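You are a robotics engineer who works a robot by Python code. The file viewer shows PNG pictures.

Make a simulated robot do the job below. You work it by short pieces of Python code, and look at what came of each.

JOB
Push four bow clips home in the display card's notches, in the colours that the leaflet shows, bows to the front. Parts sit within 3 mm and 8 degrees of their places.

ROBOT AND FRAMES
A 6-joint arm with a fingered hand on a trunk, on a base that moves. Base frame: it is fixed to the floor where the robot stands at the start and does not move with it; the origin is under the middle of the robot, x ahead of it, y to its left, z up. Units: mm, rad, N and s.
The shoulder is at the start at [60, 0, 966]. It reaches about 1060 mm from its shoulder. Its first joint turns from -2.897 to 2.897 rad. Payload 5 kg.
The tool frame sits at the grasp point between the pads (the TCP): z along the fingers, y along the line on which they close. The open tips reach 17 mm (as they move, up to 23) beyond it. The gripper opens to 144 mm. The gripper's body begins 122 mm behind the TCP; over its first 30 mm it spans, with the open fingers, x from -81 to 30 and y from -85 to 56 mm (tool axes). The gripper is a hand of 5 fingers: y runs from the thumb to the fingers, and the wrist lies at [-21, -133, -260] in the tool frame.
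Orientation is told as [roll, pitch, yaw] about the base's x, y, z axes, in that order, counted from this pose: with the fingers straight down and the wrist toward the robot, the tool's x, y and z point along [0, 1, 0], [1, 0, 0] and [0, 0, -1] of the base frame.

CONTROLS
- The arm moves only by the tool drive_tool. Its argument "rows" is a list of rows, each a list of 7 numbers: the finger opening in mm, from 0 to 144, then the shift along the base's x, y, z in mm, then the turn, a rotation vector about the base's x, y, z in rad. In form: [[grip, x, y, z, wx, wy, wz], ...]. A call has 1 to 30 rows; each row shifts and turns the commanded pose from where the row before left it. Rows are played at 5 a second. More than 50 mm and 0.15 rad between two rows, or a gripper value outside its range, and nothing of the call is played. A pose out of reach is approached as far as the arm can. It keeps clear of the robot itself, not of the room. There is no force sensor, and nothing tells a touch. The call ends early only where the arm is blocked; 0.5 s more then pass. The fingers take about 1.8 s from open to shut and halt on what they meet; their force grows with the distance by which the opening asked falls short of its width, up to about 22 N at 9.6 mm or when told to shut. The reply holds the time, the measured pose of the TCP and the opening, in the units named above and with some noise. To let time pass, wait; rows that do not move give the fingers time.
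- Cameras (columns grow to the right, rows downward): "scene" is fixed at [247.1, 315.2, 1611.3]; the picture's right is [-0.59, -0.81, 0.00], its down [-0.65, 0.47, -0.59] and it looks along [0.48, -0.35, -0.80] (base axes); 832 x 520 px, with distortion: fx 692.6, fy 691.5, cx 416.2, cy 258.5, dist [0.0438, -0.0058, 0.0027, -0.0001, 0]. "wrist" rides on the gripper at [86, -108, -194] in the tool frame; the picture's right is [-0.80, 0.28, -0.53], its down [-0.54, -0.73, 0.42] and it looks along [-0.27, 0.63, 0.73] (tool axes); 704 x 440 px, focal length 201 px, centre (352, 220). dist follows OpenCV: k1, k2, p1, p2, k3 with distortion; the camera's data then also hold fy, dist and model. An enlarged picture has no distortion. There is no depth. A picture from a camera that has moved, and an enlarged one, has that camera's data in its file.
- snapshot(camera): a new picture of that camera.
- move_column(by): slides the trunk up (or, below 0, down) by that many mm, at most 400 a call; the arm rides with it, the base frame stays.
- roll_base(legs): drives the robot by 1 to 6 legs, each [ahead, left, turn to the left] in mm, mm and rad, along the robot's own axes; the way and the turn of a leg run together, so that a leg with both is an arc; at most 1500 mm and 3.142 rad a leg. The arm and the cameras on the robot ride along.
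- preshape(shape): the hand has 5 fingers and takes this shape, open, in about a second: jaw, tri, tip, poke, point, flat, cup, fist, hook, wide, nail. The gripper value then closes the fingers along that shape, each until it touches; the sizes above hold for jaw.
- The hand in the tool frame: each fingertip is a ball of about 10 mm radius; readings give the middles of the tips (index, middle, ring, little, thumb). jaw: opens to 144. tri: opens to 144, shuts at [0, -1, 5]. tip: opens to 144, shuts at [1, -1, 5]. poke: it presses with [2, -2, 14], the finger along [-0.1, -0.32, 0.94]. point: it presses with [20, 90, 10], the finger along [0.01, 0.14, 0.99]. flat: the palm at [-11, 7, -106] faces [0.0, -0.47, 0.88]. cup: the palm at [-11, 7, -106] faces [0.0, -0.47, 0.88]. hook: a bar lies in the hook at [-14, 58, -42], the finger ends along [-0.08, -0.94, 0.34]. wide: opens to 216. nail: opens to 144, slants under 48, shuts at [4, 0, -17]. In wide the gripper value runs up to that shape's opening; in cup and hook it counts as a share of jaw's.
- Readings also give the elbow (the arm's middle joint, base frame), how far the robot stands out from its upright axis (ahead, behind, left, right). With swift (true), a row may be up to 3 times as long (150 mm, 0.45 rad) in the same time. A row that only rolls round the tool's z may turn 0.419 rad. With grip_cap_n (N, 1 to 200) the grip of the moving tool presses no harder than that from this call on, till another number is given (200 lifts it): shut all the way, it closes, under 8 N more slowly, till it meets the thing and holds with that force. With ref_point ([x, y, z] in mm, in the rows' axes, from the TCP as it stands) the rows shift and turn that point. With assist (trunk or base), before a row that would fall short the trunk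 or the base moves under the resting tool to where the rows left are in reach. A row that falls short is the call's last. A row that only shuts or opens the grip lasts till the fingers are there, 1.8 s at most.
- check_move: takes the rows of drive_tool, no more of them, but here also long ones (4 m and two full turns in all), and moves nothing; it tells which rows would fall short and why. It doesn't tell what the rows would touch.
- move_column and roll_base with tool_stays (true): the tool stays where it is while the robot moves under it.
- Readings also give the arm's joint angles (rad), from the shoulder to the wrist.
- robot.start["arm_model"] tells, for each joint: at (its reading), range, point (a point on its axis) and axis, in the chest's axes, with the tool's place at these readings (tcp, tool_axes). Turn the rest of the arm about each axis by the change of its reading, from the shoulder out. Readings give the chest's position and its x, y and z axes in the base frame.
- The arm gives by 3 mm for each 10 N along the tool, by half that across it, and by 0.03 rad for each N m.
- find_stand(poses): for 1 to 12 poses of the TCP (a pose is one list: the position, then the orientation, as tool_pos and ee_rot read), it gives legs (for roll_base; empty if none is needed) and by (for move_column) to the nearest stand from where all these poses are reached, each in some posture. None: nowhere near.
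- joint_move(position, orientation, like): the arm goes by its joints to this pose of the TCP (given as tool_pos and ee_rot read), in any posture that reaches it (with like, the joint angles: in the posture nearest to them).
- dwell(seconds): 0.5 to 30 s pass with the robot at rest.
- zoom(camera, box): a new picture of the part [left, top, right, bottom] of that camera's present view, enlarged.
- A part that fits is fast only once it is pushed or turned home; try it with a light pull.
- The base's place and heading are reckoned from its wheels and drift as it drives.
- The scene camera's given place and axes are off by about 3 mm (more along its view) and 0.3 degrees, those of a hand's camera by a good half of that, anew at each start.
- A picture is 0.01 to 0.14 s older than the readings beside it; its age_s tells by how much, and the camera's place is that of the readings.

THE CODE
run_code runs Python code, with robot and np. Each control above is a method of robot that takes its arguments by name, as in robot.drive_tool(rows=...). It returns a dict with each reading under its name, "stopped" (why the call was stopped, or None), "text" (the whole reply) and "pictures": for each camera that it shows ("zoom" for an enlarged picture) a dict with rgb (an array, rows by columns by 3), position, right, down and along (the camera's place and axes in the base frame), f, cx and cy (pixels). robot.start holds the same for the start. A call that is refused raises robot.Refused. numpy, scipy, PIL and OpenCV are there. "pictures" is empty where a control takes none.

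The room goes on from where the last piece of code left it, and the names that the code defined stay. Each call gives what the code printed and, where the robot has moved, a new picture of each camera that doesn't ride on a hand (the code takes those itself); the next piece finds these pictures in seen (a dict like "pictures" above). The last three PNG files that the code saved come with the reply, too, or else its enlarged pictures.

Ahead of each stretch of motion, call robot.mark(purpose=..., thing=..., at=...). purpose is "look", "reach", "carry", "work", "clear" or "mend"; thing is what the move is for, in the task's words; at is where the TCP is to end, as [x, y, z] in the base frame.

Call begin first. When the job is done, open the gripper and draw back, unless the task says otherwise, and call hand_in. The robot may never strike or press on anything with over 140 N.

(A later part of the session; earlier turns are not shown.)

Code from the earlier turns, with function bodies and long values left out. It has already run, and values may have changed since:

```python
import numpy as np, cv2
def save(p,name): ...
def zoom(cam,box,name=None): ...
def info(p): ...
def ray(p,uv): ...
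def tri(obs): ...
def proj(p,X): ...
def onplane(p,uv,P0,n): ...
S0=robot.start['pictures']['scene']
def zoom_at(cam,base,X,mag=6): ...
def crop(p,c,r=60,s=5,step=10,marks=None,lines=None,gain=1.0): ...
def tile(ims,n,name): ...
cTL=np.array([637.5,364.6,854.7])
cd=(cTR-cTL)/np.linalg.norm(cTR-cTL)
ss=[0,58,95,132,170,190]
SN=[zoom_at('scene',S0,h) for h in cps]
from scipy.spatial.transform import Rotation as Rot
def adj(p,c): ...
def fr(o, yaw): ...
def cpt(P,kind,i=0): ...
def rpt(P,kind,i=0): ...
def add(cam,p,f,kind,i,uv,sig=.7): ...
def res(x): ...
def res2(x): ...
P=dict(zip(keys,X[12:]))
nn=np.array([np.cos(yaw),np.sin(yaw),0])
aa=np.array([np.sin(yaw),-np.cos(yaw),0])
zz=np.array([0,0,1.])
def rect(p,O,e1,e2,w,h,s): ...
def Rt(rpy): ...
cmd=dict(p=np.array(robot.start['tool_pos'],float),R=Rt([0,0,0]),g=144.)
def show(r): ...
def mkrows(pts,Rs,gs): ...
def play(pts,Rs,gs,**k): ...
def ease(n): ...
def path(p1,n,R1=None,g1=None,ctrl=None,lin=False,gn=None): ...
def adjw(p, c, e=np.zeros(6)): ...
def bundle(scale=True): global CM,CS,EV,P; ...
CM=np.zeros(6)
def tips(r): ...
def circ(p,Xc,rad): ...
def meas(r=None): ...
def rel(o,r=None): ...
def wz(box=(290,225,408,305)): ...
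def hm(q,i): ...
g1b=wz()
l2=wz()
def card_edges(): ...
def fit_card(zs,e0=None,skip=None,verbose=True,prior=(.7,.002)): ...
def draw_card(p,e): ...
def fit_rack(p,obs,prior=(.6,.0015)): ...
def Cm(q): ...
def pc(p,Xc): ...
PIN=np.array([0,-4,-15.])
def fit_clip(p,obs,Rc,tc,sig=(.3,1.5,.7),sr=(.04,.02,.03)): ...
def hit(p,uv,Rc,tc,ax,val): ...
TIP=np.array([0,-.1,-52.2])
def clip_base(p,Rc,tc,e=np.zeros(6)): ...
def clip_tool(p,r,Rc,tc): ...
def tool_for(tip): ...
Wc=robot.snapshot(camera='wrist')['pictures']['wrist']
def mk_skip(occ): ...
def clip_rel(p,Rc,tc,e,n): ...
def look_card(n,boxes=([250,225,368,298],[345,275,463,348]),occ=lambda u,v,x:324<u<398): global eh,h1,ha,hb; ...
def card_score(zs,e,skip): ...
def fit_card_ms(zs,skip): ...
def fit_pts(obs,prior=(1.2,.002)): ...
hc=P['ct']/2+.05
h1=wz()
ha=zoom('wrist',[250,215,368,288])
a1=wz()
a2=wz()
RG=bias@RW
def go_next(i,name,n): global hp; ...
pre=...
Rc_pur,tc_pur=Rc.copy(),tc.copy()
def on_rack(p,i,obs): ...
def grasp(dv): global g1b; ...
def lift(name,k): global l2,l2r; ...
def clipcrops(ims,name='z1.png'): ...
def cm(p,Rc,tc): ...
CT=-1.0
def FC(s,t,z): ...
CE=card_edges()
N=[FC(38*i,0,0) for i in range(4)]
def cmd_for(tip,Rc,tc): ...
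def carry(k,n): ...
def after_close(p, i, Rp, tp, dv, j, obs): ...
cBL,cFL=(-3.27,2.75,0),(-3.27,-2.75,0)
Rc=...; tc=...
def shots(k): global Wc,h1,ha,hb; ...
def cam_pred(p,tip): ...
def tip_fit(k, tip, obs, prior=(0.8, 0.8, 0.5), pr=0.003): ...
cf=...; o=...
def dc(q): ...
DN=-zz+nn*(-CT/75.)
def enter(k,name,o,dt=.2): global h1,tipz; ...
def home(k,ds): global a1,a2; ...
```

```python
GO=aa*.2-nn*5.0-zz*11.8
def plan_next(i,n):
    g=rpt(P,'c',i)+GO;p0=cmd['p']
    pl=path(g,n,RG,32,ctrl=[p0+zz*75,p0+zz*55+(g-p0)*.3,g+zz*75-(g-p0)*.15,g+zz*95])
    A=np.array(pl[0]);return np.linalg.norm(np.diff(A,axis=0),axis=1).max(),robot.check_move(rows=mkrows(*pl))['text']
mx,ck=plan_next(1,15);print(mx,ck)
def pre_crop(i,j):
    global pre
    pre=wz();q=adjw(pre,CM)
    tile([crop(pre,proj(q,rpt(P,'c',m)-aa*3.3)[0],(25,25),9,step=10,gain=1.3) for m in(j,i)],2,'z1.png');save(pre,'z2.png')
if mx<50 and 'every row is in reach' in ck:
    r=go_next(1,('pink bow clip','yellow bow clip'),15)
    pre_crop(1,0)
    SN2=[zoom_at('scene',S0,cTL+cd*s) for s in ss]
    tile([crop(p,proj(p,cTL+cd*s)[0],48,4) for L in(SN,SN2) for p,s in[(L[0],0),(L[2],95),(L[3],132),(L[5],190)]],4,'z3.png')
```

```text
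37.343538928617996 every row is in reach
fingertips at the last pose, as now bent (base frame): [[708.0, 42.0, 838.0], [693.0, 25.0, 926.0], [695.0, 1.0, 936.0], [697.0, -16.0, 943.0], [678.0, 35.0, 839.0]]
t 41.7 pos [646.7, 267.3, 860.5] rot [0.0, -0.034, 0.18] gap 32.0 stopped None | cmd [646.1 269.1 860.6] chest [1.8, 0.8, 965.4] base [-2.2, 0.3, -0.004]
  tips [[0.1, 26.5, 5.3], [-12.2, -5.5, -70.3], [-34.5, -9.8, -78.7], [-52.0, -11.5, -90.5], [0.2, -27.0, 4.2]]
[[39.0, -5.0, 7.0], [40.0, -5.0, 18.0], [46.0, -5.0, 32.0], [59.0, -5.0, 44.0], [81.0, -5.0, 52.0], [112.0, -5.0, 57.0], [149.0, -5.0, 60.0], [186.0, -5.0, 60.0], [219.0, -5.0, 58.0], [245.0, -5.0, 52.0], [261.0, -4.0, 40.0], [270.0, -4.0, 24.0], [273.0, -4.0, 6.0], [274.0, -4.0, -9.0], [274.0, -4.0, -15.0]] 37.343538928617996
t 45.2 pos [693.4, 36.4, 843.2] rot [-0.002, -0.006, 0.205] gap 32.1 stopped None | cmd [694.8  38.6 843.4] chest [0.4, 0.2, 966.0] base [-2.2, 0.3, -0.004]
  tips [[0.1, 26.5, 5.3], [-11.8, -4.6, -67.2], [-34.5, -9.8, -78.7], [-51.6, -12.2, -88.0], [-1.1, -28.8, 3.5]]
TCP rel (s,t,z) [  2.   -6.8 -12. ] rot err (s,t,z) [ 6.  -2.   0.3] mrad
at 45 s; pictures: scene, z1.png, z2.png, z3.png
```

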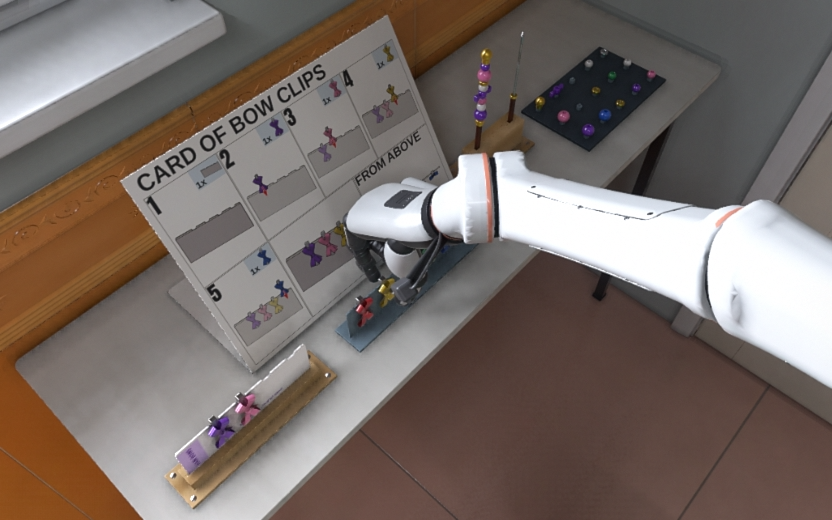

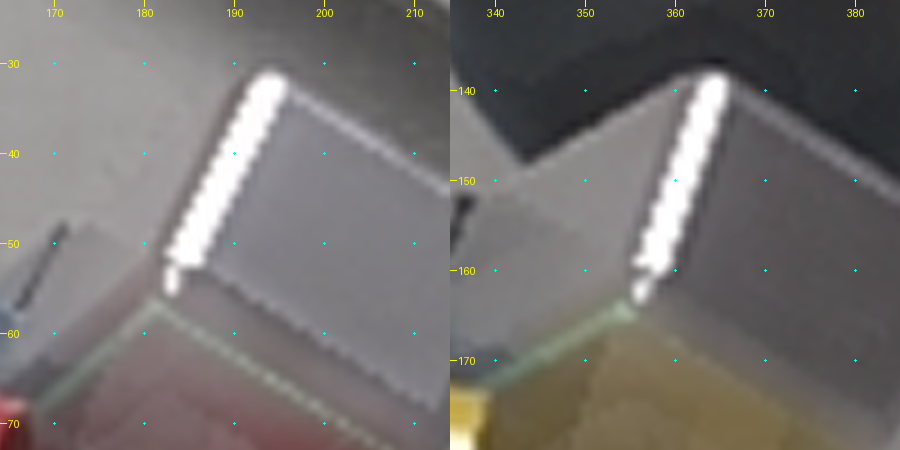

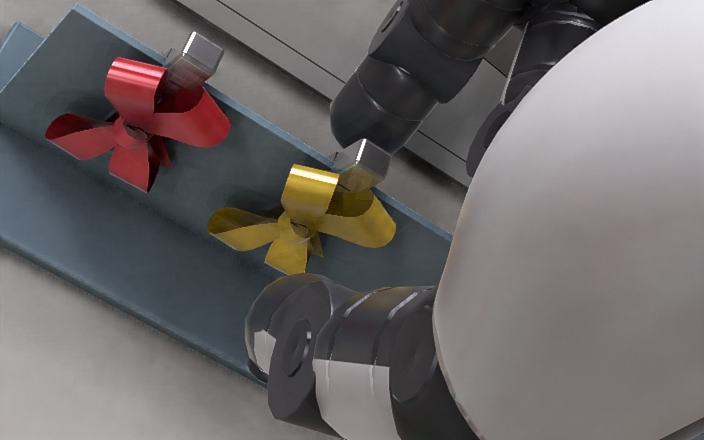

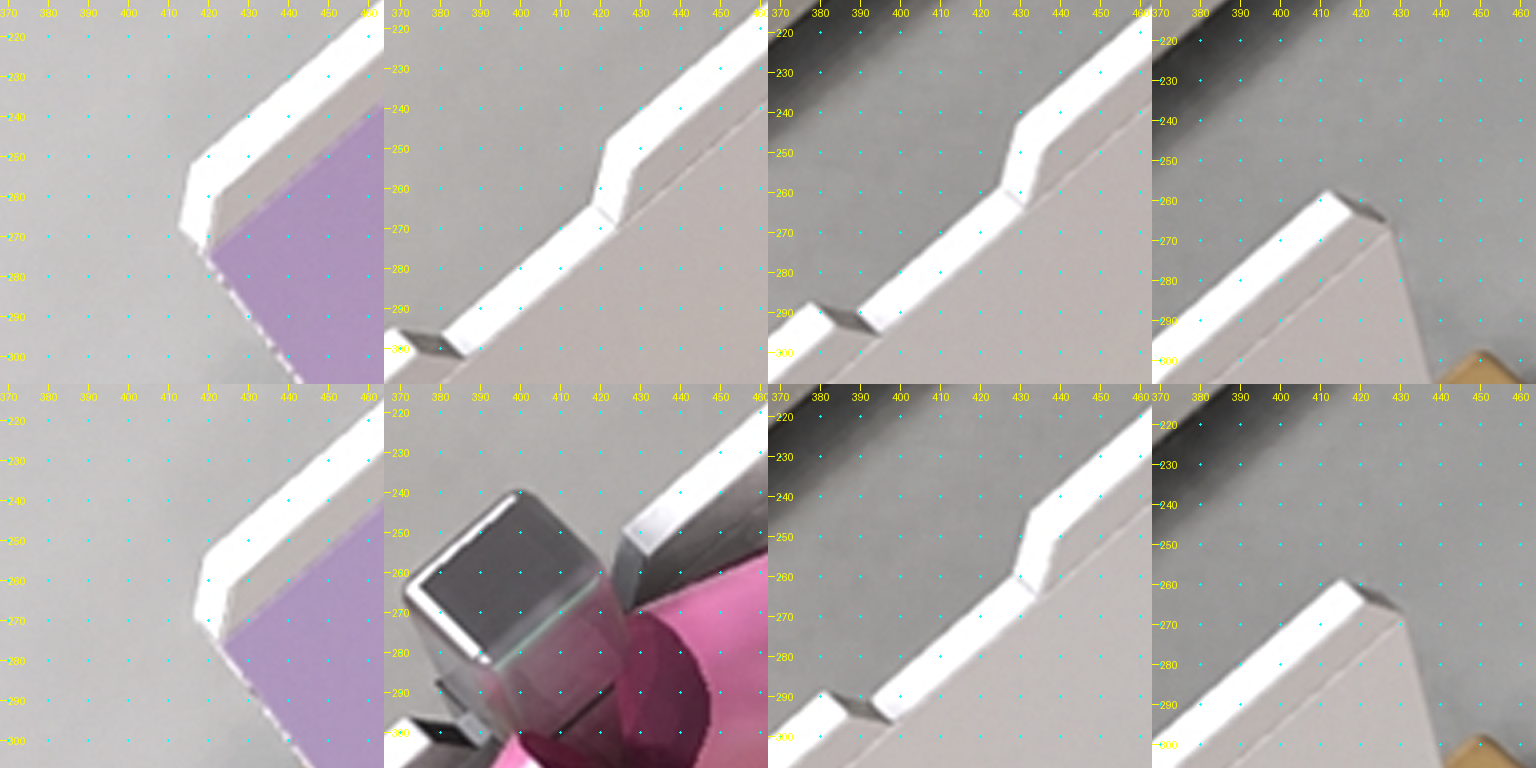

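```python
Rp,tp=on_rack(pre,1,[('BL',1,(364.2,139.7)),('FL',1,(356.2,162.3)),('BL',0,(193.9,32.6)),('FL',0,(183,54.1))])
d=Rp.T@((tp+Rp@PIN)-(tc_pur+Rc_pur@PIN))
dv=np.clip(d-np.array([-.8,-.3,0]),-2.5,2.5)*[.8,1,.7];print(dv)
r=grasp(dv)
ft=np.array(r['fingertips']);sep=np.linalg.norm(ft[0]-ft[4]);print(sep)
if r['stopped'] is None and 27<sep<35:
    lift('yellow bow clip',2)
    tile([crop(im,(290,150),(125,125),3,step=20,gain=1.4) for im in(g1b,l2)]+[crop(g1b,(193,55),(25,25),9,step=10,gain=1.3)],3,'z2.png')
    clipcrops([g1b,l2])
```

```text
rack fit [ 0.7 -0.1 -1.1] [0.  0.1 0. ] [-0.2  0.2  0.1 -0.2  0.1 -0.   0.1  0.1]
pinch point of this clip vs purple grip [-2.6  0.2  1.3]
[-1.4  0.5  0.9]
t 47.3 pos [695.0, 37.6, 844.5] rot [-0.001, -0.007, 0.205] gap 10.3 stopped None | cmd [695.   40.  844.3] chest [0.6, 0.2, 966.0] base [-2.2, 0.3, -0.004]
  tips [[2.3, 14.3, 5.9], [-11.9, -4.9, -76.5], [-34.4, -8.9, -86.2], [-51.3, -9.8, -95.1], [0.1, -16.0, 3.6]]
TCP rel (s,t,z) [  1.2  -5.  -10.7] rot err (s,t,z) [ 7.  -1.   0.3] mrad
30.466703136374964
t 50.3 pos [694.9, 39.7, 907.6] rot [-0.002, -0.006, 0.203] gap 10.2 stopped None | cmd [695.   40.  908.3] chest [0.4, 0.2, 966.0] base [-2.2, 0.3, -0.004]
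  tips [[2.3, 14.3, 5.9], [-12.5, -2.6, -84.2], [-35.9, -6.0, -93.4], [-51.9, -8.0, -100.4], [0.1, -16.0, 3.6]]
TCP rel (s,t,z) [-0.9 -4.7 52.4] rot err (s,t,z) [ 6.  -2.  -1.7] mrad
at 50 s; pictures: scene, z1.png
```

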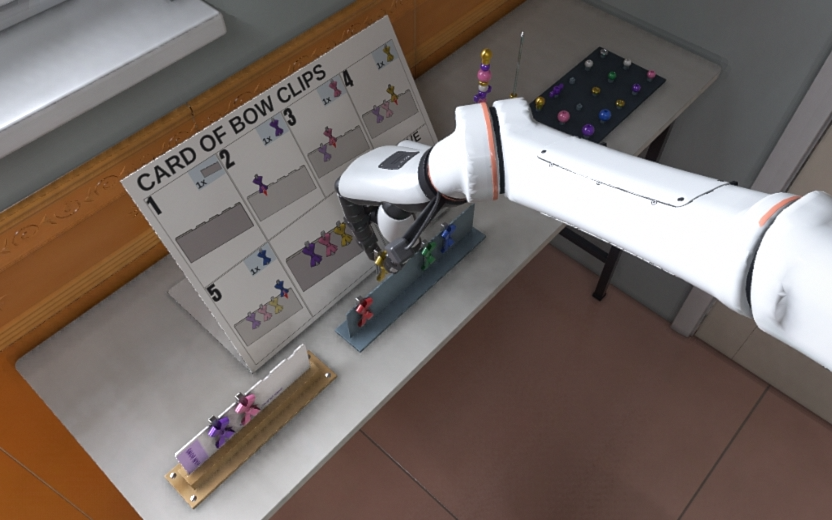

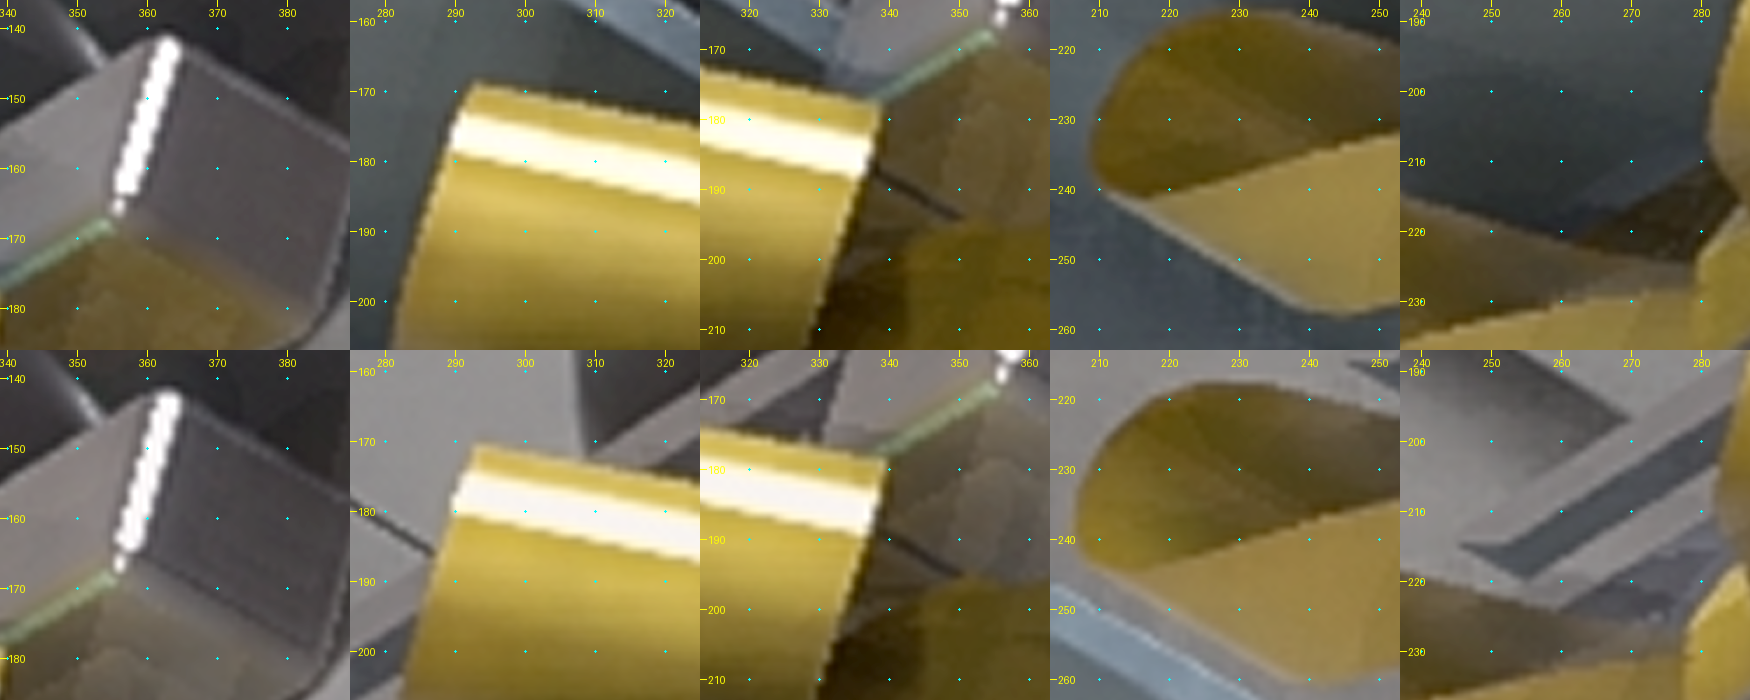

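```python
tile([crop(im,(290,150),(125,125),2,step=20,gain=1.4) for im in(g1b,l2)]+[crop(g1b,(193,50),(25,25),9,step=10,gain=1.3)],3,'z2.png')
```

```text
at 50 s; pictures: z2.png
```

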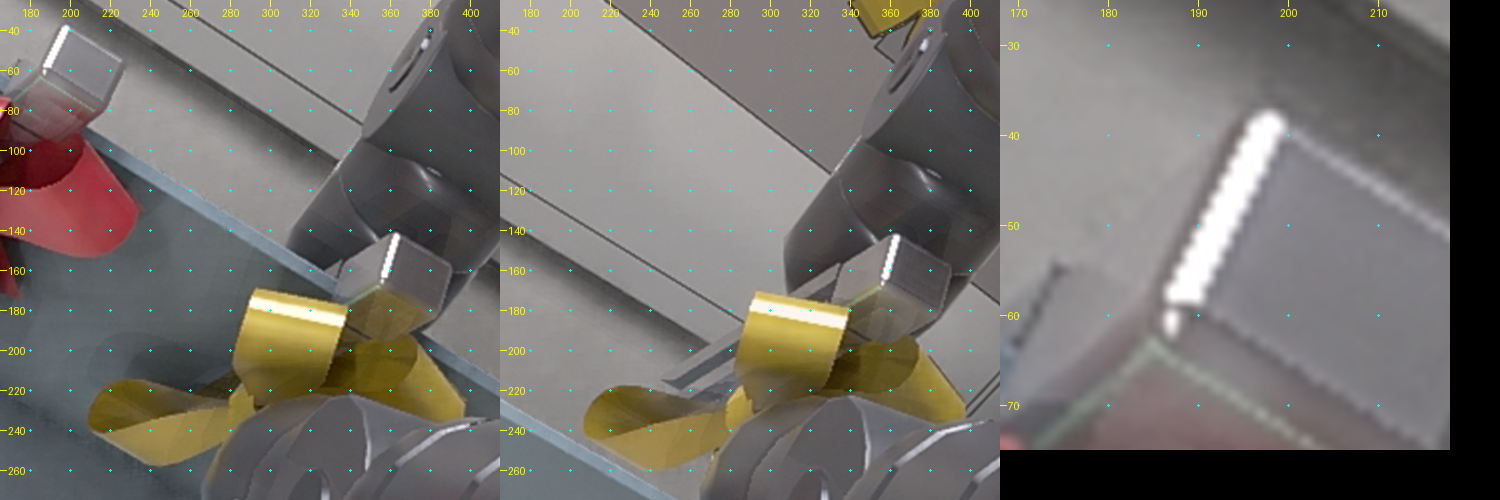

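```python
CT=-.85;CE=card_edges();N=[FC(38*i,0,0) for i in range(4)];DN=-zz+nn*(-CT/75.)
Rp2,tp2=after_close(g1b,1,Rp,tp,dv,0,[(cBL,(197.8,39.1)),(cFL,(187,60.8))])
Rp2,tp2=fit_clip(g1b,dict(BL=(362.8,142.8),FL=(355.9,165.4),LO=(292.7,168.6),LI=(338.8,177.8),LL=(210.5,240.3)),Rp2,tp2,sig=(.8,.3,.1),sr=(.01,.03,.03))
Rc,tc=fit_clip(l2,dict(BL=(362.9,143.5),FL=(356,166.4),LO=(292.8,170.3),LI=(339.4,178.4),LL=(208.7,243.3),TP=(245.7,214.9)),Rp2,tp2)
print('tip vs purple',Rc_pur.T@(tc+Rc@TIP-tc_pur-Rc_pur@TIP),np.degrees(Rot.from_matrix(Rc_pur.T@Rc).as_rotvec()))
pl=carry(2,11)
```

```text
extra step [-0.  -0.2 -0.1] [-0.1  0.1  0.  -0.  -0.  -0.2 -0.1]
vs purple [-1.1 -0.1  0.5]
clip moved [-0.7 -0.  -0. ] deg [-0.1 -1.   0.7] res [ 0.1  0.1 -0.1 -0.  -0.1  0.1  0.1 -0.1  0.  -0. ]
clip moved [-0.  -0.3  0. ] deg [-0.8  0.7  1.1] res [-0.2  0.   0.2 -0.3  0.1  0.  -0.1  0.3 -0.1 -0.1  0.1  0.1]
tip vs purple [-1.8 -0.9  0.5] [-0.8 -0.2  0.6]
[[192.0, 2.0, 4.0], [183.0, 2.0, 8.0], [165.0, 2.0, 14.0], [138.0, 2.0, 20.0], [105.0, 1.0, 25.0], [70.0, 1.0, 26.0], [40.0, 0.0, 24.0], [18.0, 0.0, 18.0], [6.0, 0.0, 10.0], [1.0, 0.0, 3.0], [0.0, 0.0, 0.0]] 34.50429429399945 [ 2.1  0.2 -1.9]
at 50 s; pictures: none, as the robot has not moved
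```

```python
r=play(*pl);rel(N[2])
def shots(k):
    global h1,ha,Wc
    Wc=robot.snapshot(camera='wrist')['pictures']['wrist']
    h1=wz();q=adjw(Wc,CM);ha=zoom_at('wrist',q,FC(-40,0,4))
    c=lambda p,s:proj(cam_pred(p,N[k]+zz*7.5),FC(s,0,4))[0]
    tile([crop(ha,c(ha,-51.1),(25,22),9,step=10),crop(h1,c(h1,38*(k-1)-6.67),(25,22),9,step=10),crop(h1,c(h1,38*(k-1)+6.67),(25,22),9,step=10),crop(h1,c(h1,38*k-6.67),(25,22),9,step=10,marks=cm(h1,Rc,tc))],4,'z1.png')
    crop(h1,(250,190),(170,90),4,step=20,marks=cm(h1,Rc,tc),lines=dc(cam_pred(h1,N[k]+zz*8))).save('z2.png')
shots(2)
```

```text
t 53.1 pos [652.8, 230.8, 905.5] rot [0.004, -0.036, 0.172] gap 10.2 stopped None | cmd [652.9 230.7 906.5] chest [0.2, 0.7, 966.0] base [-2.2, 0.3, -0.004]
  tips [[2.3, 14.3, 5.9], [-12.5, -2.6, -84.2], [-35.9, -6.0, -93.4], [-51.9, -8.0, -100.4], [0.8, -15.9, 4.2]]
TCP rel (s,t,z) [ 1.5 -6.7 47.4] rot err (s,t,z) [ 36.1   3.4 -32.6] mrad
at 53 s; pictures: scene, z1.png, z2.png
```

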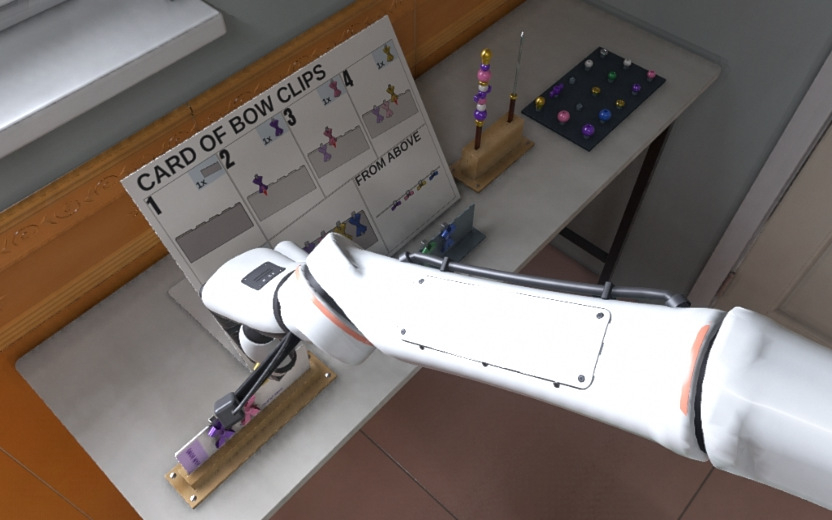

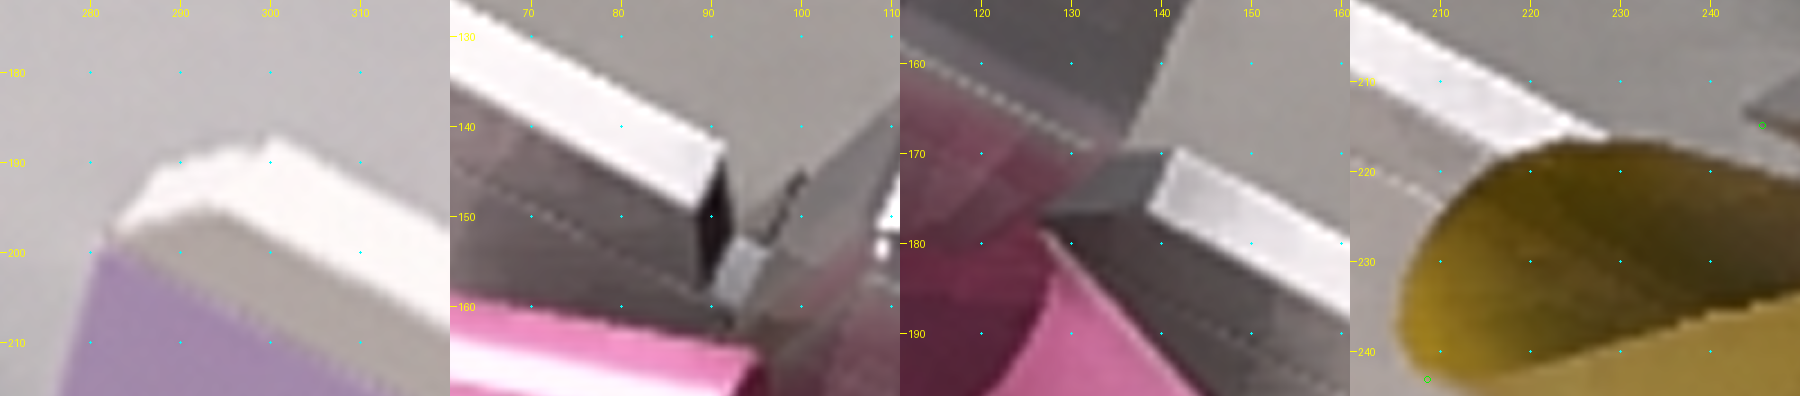

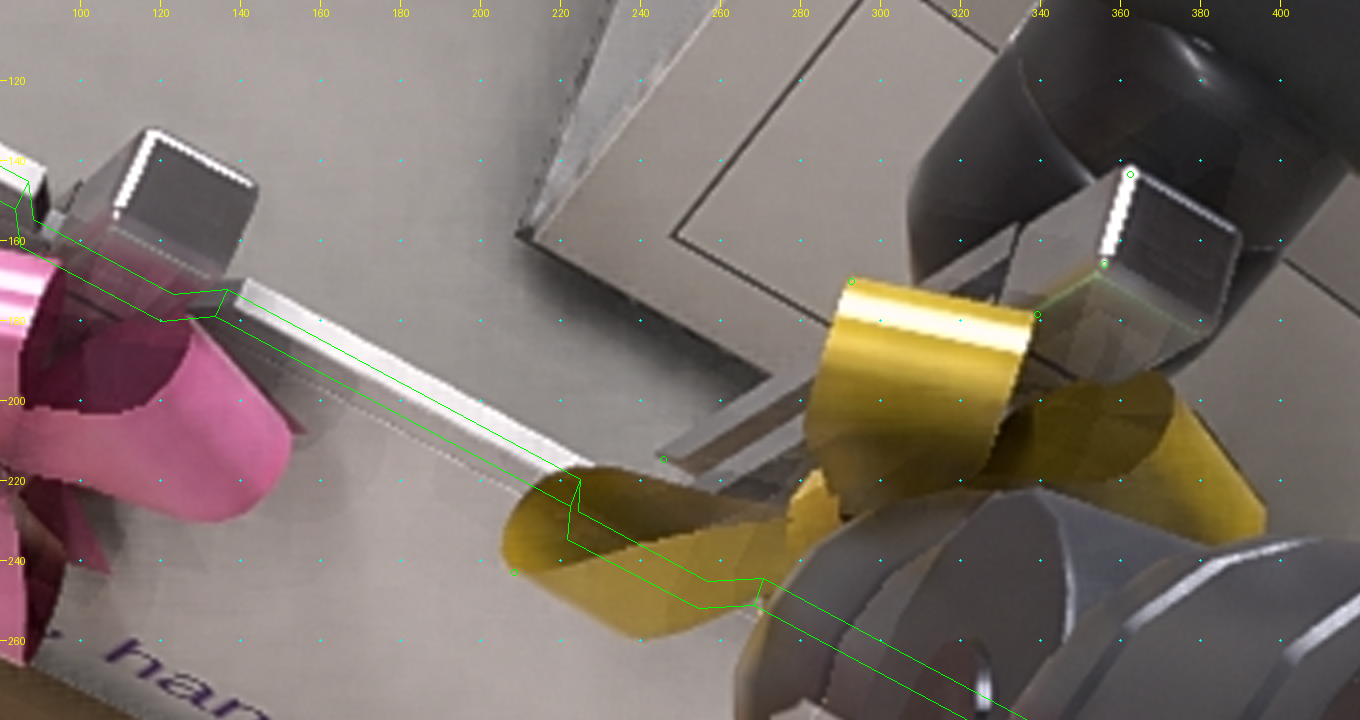

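```python
Rc,tc=fit_clip(h1,dict(BL=(362.5,143),FL=(355.8,165.8),LO=(292.3,169.5),LI=(338.8,177.8),LL=(207.8,242.5),TP=(244.7,214)),Rc,tc,sig=(.3,.5,.2))
o,cf=tip_fit(2,N[2]+zz*7.5,[(ha,FC(-51.1,hc,4),(301,187.3)),(ha,FC(-51.1,-hc,4),(293.5,195)),(h1,FC(38-6.67,hc,4),(91.6,142)),(h1,FC(38-6.67,-hc,4),(88.2,149)),(h1,FC(38+6.67,hc,4),(141.7,169.3)),(h1,FC(38+6.67,-hc,4),(138.4,176.3))])
crop(h1,(240,185),(160,70),5,step=20,marks=cm(h1,Rc,tc),lines=dc(cf(h1))).save('z1.png')
```

```text
clip moved [-0.2  0.1 -0. ] deg [-0.   0.2  0. ] res [-0.2 -0.   0.  -0.3  0.2  0.1  0.1  0.3 -0.1 -0.2  0.1  0.1]
tip rel notch [-0.64 -0.5   6.56] sd [0.04 0.13 0.23] turn mrad [-0.06  0.11 -3.45] res [-0.5  0.   0.7 -0.1  0.   0.1 -0.1  0.4 -0.3 -0.3 -0.1 -0.1]
at 53 s; pictures: z1.png
```

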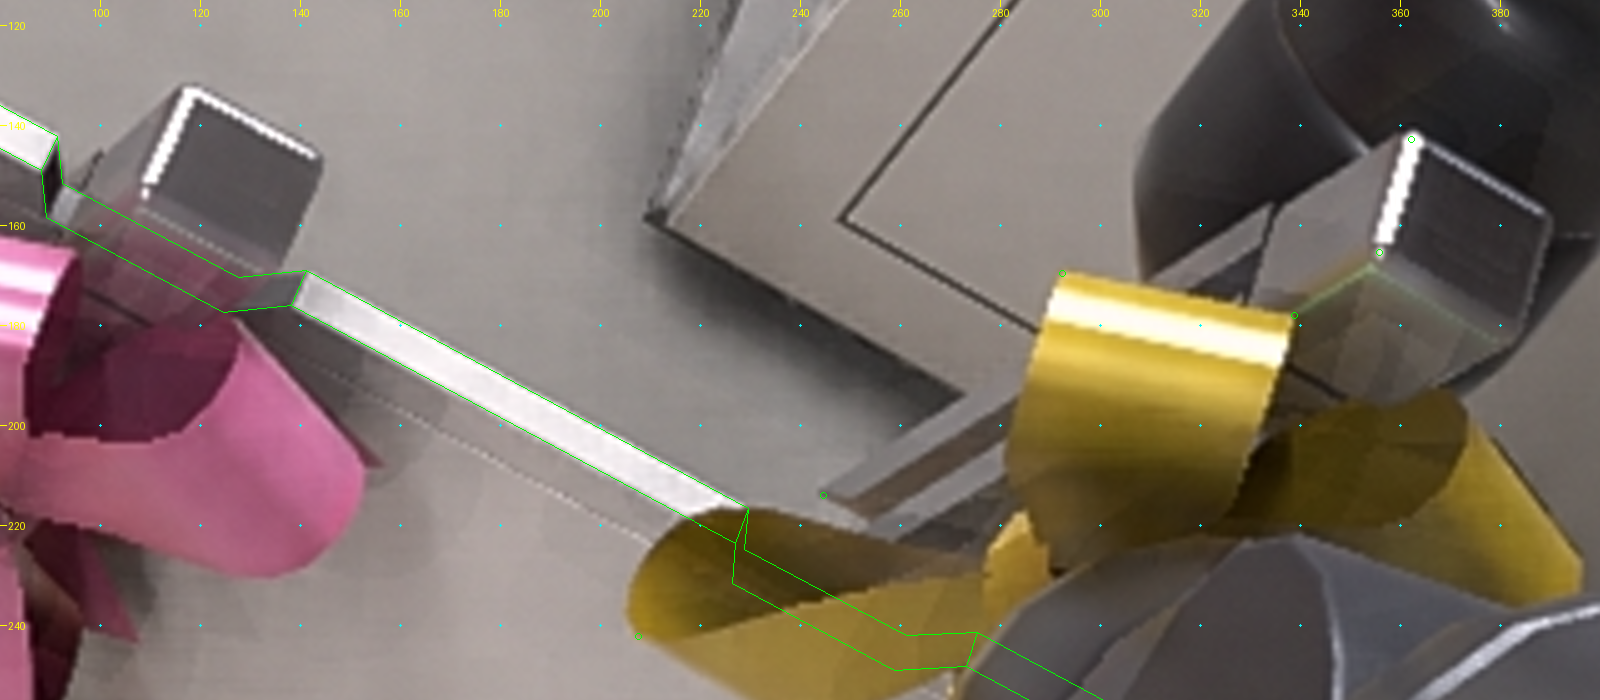

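```python
enter(2,'yellow bow clip',o*np.array([.4,1,1]))
```

```text
t 54.5 pos [652.7, 230.2, 891.1] rot [0.002, -0.036, 0.172] gap 10.2 stopped None | cmd [653.8 230.7 891.9] chest [0.2, 0.7, 966.0] base [-2.2, 0.3, -0.004]
  tips [[2.3, 14.3, 5.9], [-12.5, -2.6, -84.2], [-35.9, -6.0, -93.4], [-51.9, -8.0, -100.4], [0.8, -15.9, 4.2]]
TCP rel (s,t,z) [ 2.  -6.9 33. ] rot err (s,t,z) [ 36.    1.4 -32.7] mrad
at 55 s; pictures: scene, z1.png
```

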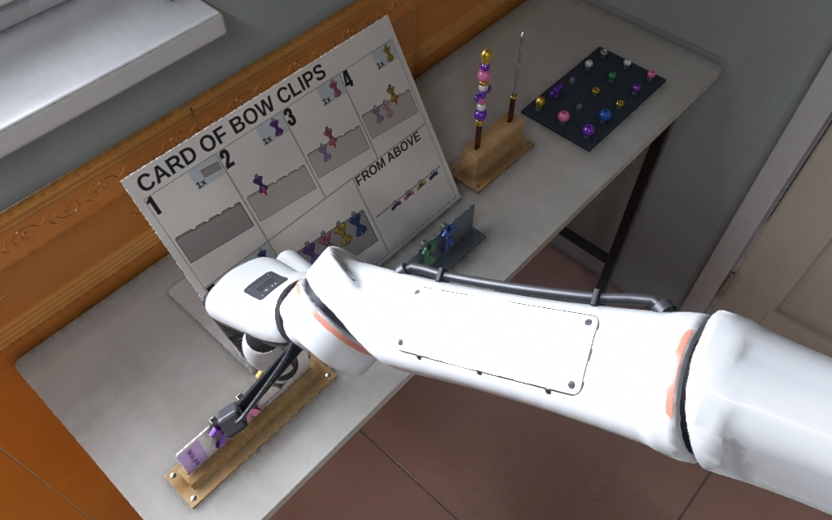

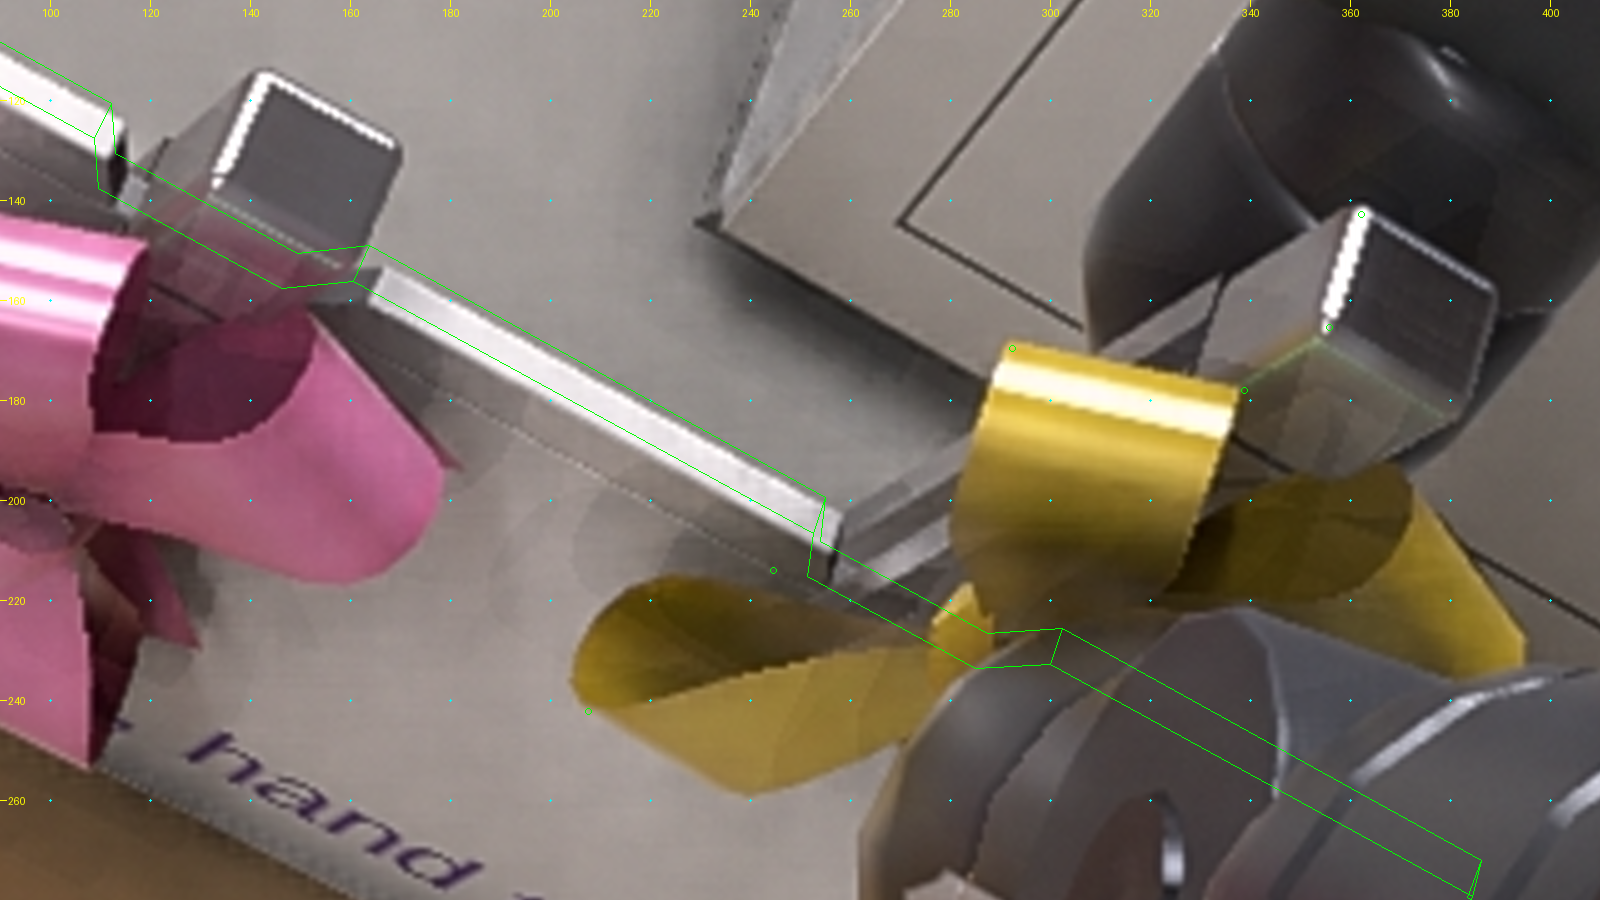

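```python
home(2,1.1)
```

```text
t 56.5 pos [655.1, 229.9, 856.2] rot [0.004, -0.041, 0.171] gap 10.4 stopped None | cmd [654.4 229.7 852.9] chest [0.6, 0.4, 966.6] base [-2.2, 0.3, -0.004]
  tips [[2.3, 14.3, 5.9], [-12.5, -2.6, -84.2], [-35.9, -6.0, -93.4], [-51.9, -8.0, -100.4], [0.8, -15.9, 4.2]]
TCP rel (s,t,z) [ 2.8 -4.6 -1.9] rot err (s,t,z) [ 41.1   3.3 -33.6] mrad
t 57.3 pos [653.9, 228.3, 857.7] rot [0.002, -0.037, 0.172] gap 10.3 stopped None | cmd [654.4 229.7 860.4] chest [1.1, 0.5, 966.4] base [-2.2, 0.3, -0.004]
  tips [[2.3, 14.3, 5.9], [-12.5, -2.6, -84.2], [-35.9, -6.0, -93.4], [-51.9, -8.0, -100.4], [0.8, -15.9, 4.2]]
TCP rel (s,t,z) [ 4.1 -6.1 -0.4] rot err (s,t,z) [ 37.    1.4 -32.7] mrad
at 57 s; pictures: scene, z1.png
```

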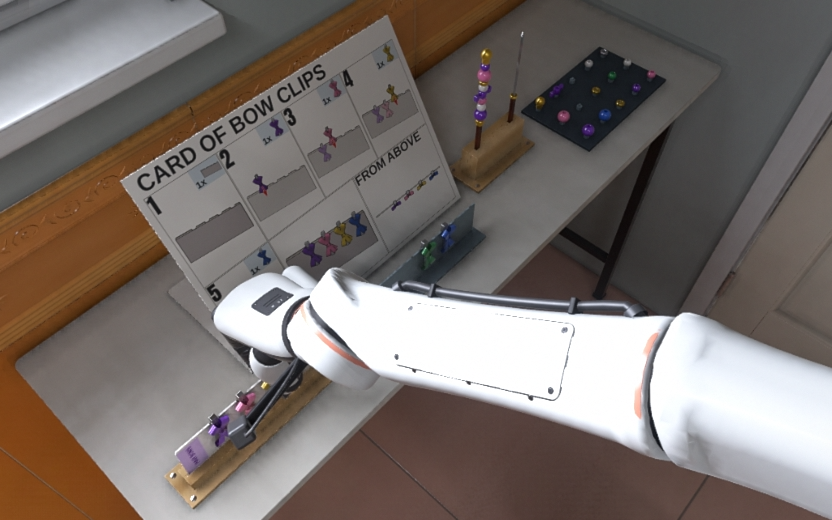

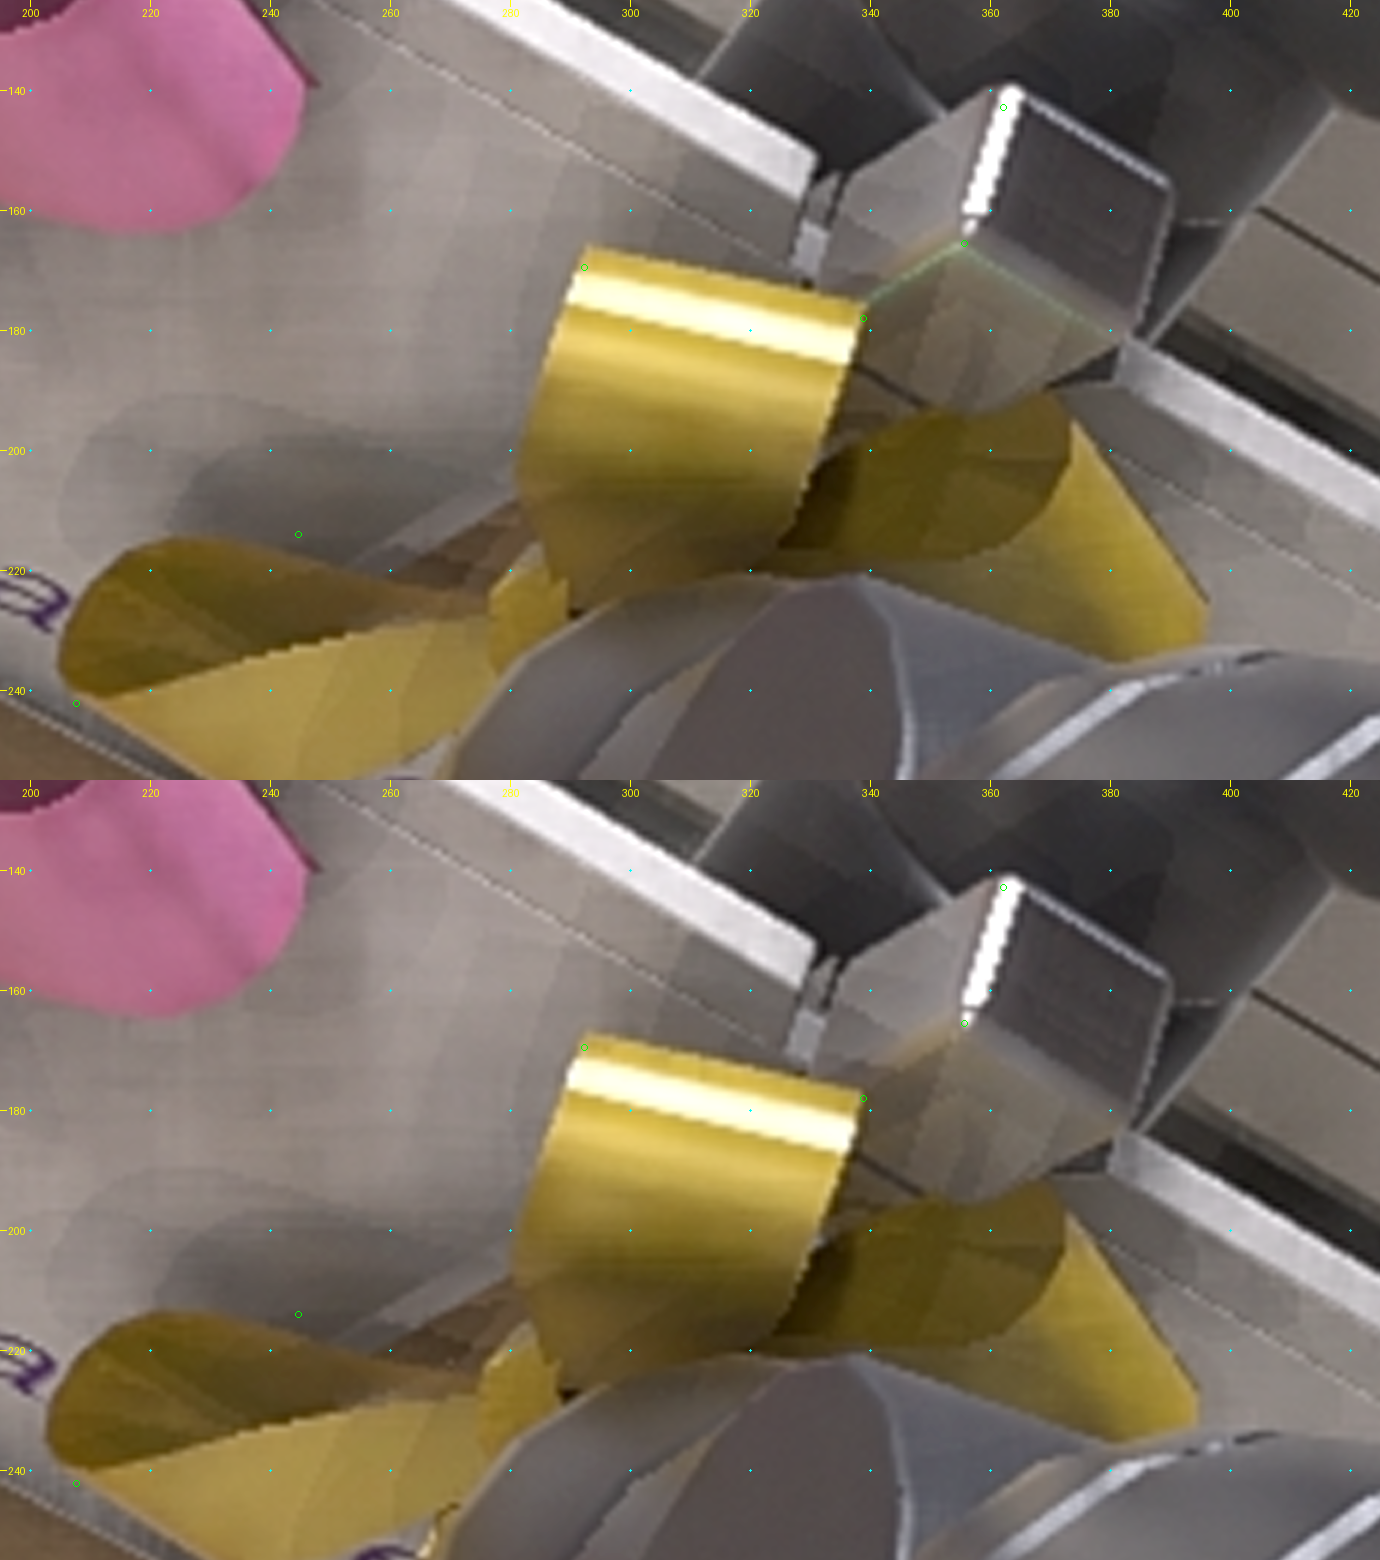

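```python
GO=aa*-.7-nn*5.0-zz*11.6
mx,ck=plan_next(4,18);print(mx,ck)
if mx<50 and 'every row is in reach' in ck:
    r=go_next(4,('yellow bow clip','blue bow clip'),18)
    pre_crop(4,3)
    SN2=[zoom_at('scene',S0,cTL+cd*s) for s in ss]
    tile([crop(p,proj(p,cTL+cd*s)[0],48,4) for L in(SN,SN2) for p,s in[(L[0],0),(L[3],132),(L[4],170),(L[5],190)]],4,'z3.png')
```

```text
42.71762222801703 every row is in reach
fingertips at the last pose, as now bent (base frame): [[733.0, -80.0, 838.0], [718.0, -97.0, 927.0], [720.0, -121.0, 936.0], [721.0, -137.0, 944.0], [704.0, -87.0, 839.0]]
t 58.8 pos [654.0, 228.4, 858.0] rot [0.001, -0.033, 0.172] gap 35.3 stopped None | cmd [654.4 229.7 860.4] chest [1.1, 0.5, 966.5] base [-2.2, 0.3, -0.004]
  tips [[0.2, 26.7, 4.8], [-12.4, -5.4, -69.3], [-36.4, -8.9, -82.2], [-52.1, -11.9, -88.4], [0.1, -26.8, 3.6]]
[[79.0, -5.0, 6.0], [80.0, -5.0, 14.0], [84.0, -5.0, 25.0], [94.0, -5.0, 36.0], [111.0, -5.0, 46.0], [137.0, -5.0, 52.0], [171.0, -5.0, 57.0], [211.0, -5.0, 59.0], [254.0, -5.0, 60.0], [295.0, -5.0, 60.0], [331.0, -5.0, 57.0], [359.0, -5.0, 52.0], [379.0, -5.0, 42.0], [390.0, -5.0, 30.0], [396.0, -5.0, 15.0], [399.0, -5.0, 0.0], [399.0, -5.0, -10.0], [399.0, -5.0, -15.0]] 42.71762222801703
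t 62.9 pos [719.8, -84.7, 844.2] rot [0.001, -0.006, 0.204] gap 35.3 stopped None | cmd [720.1 -84.  843.6] chest [1.4, -0.2, 966.6] base [-2.2, 0.3, -0.004]
  tips [[0.2, 26.7, 4.8], [-11.7, -5.6, -66.8], [-35.8, -9.9, -78.6], [-52.4, -12.0, -88.7], [0.1, -26.8, 3.6]]
TCP rel (s,t,z) [ -0.1  -5.5 -11. ] rot err (s,t,z) [ 6.   1.  -0.7] mrad
at 63 s; pictures: scene, z1.png, z2.png, z3.png
```

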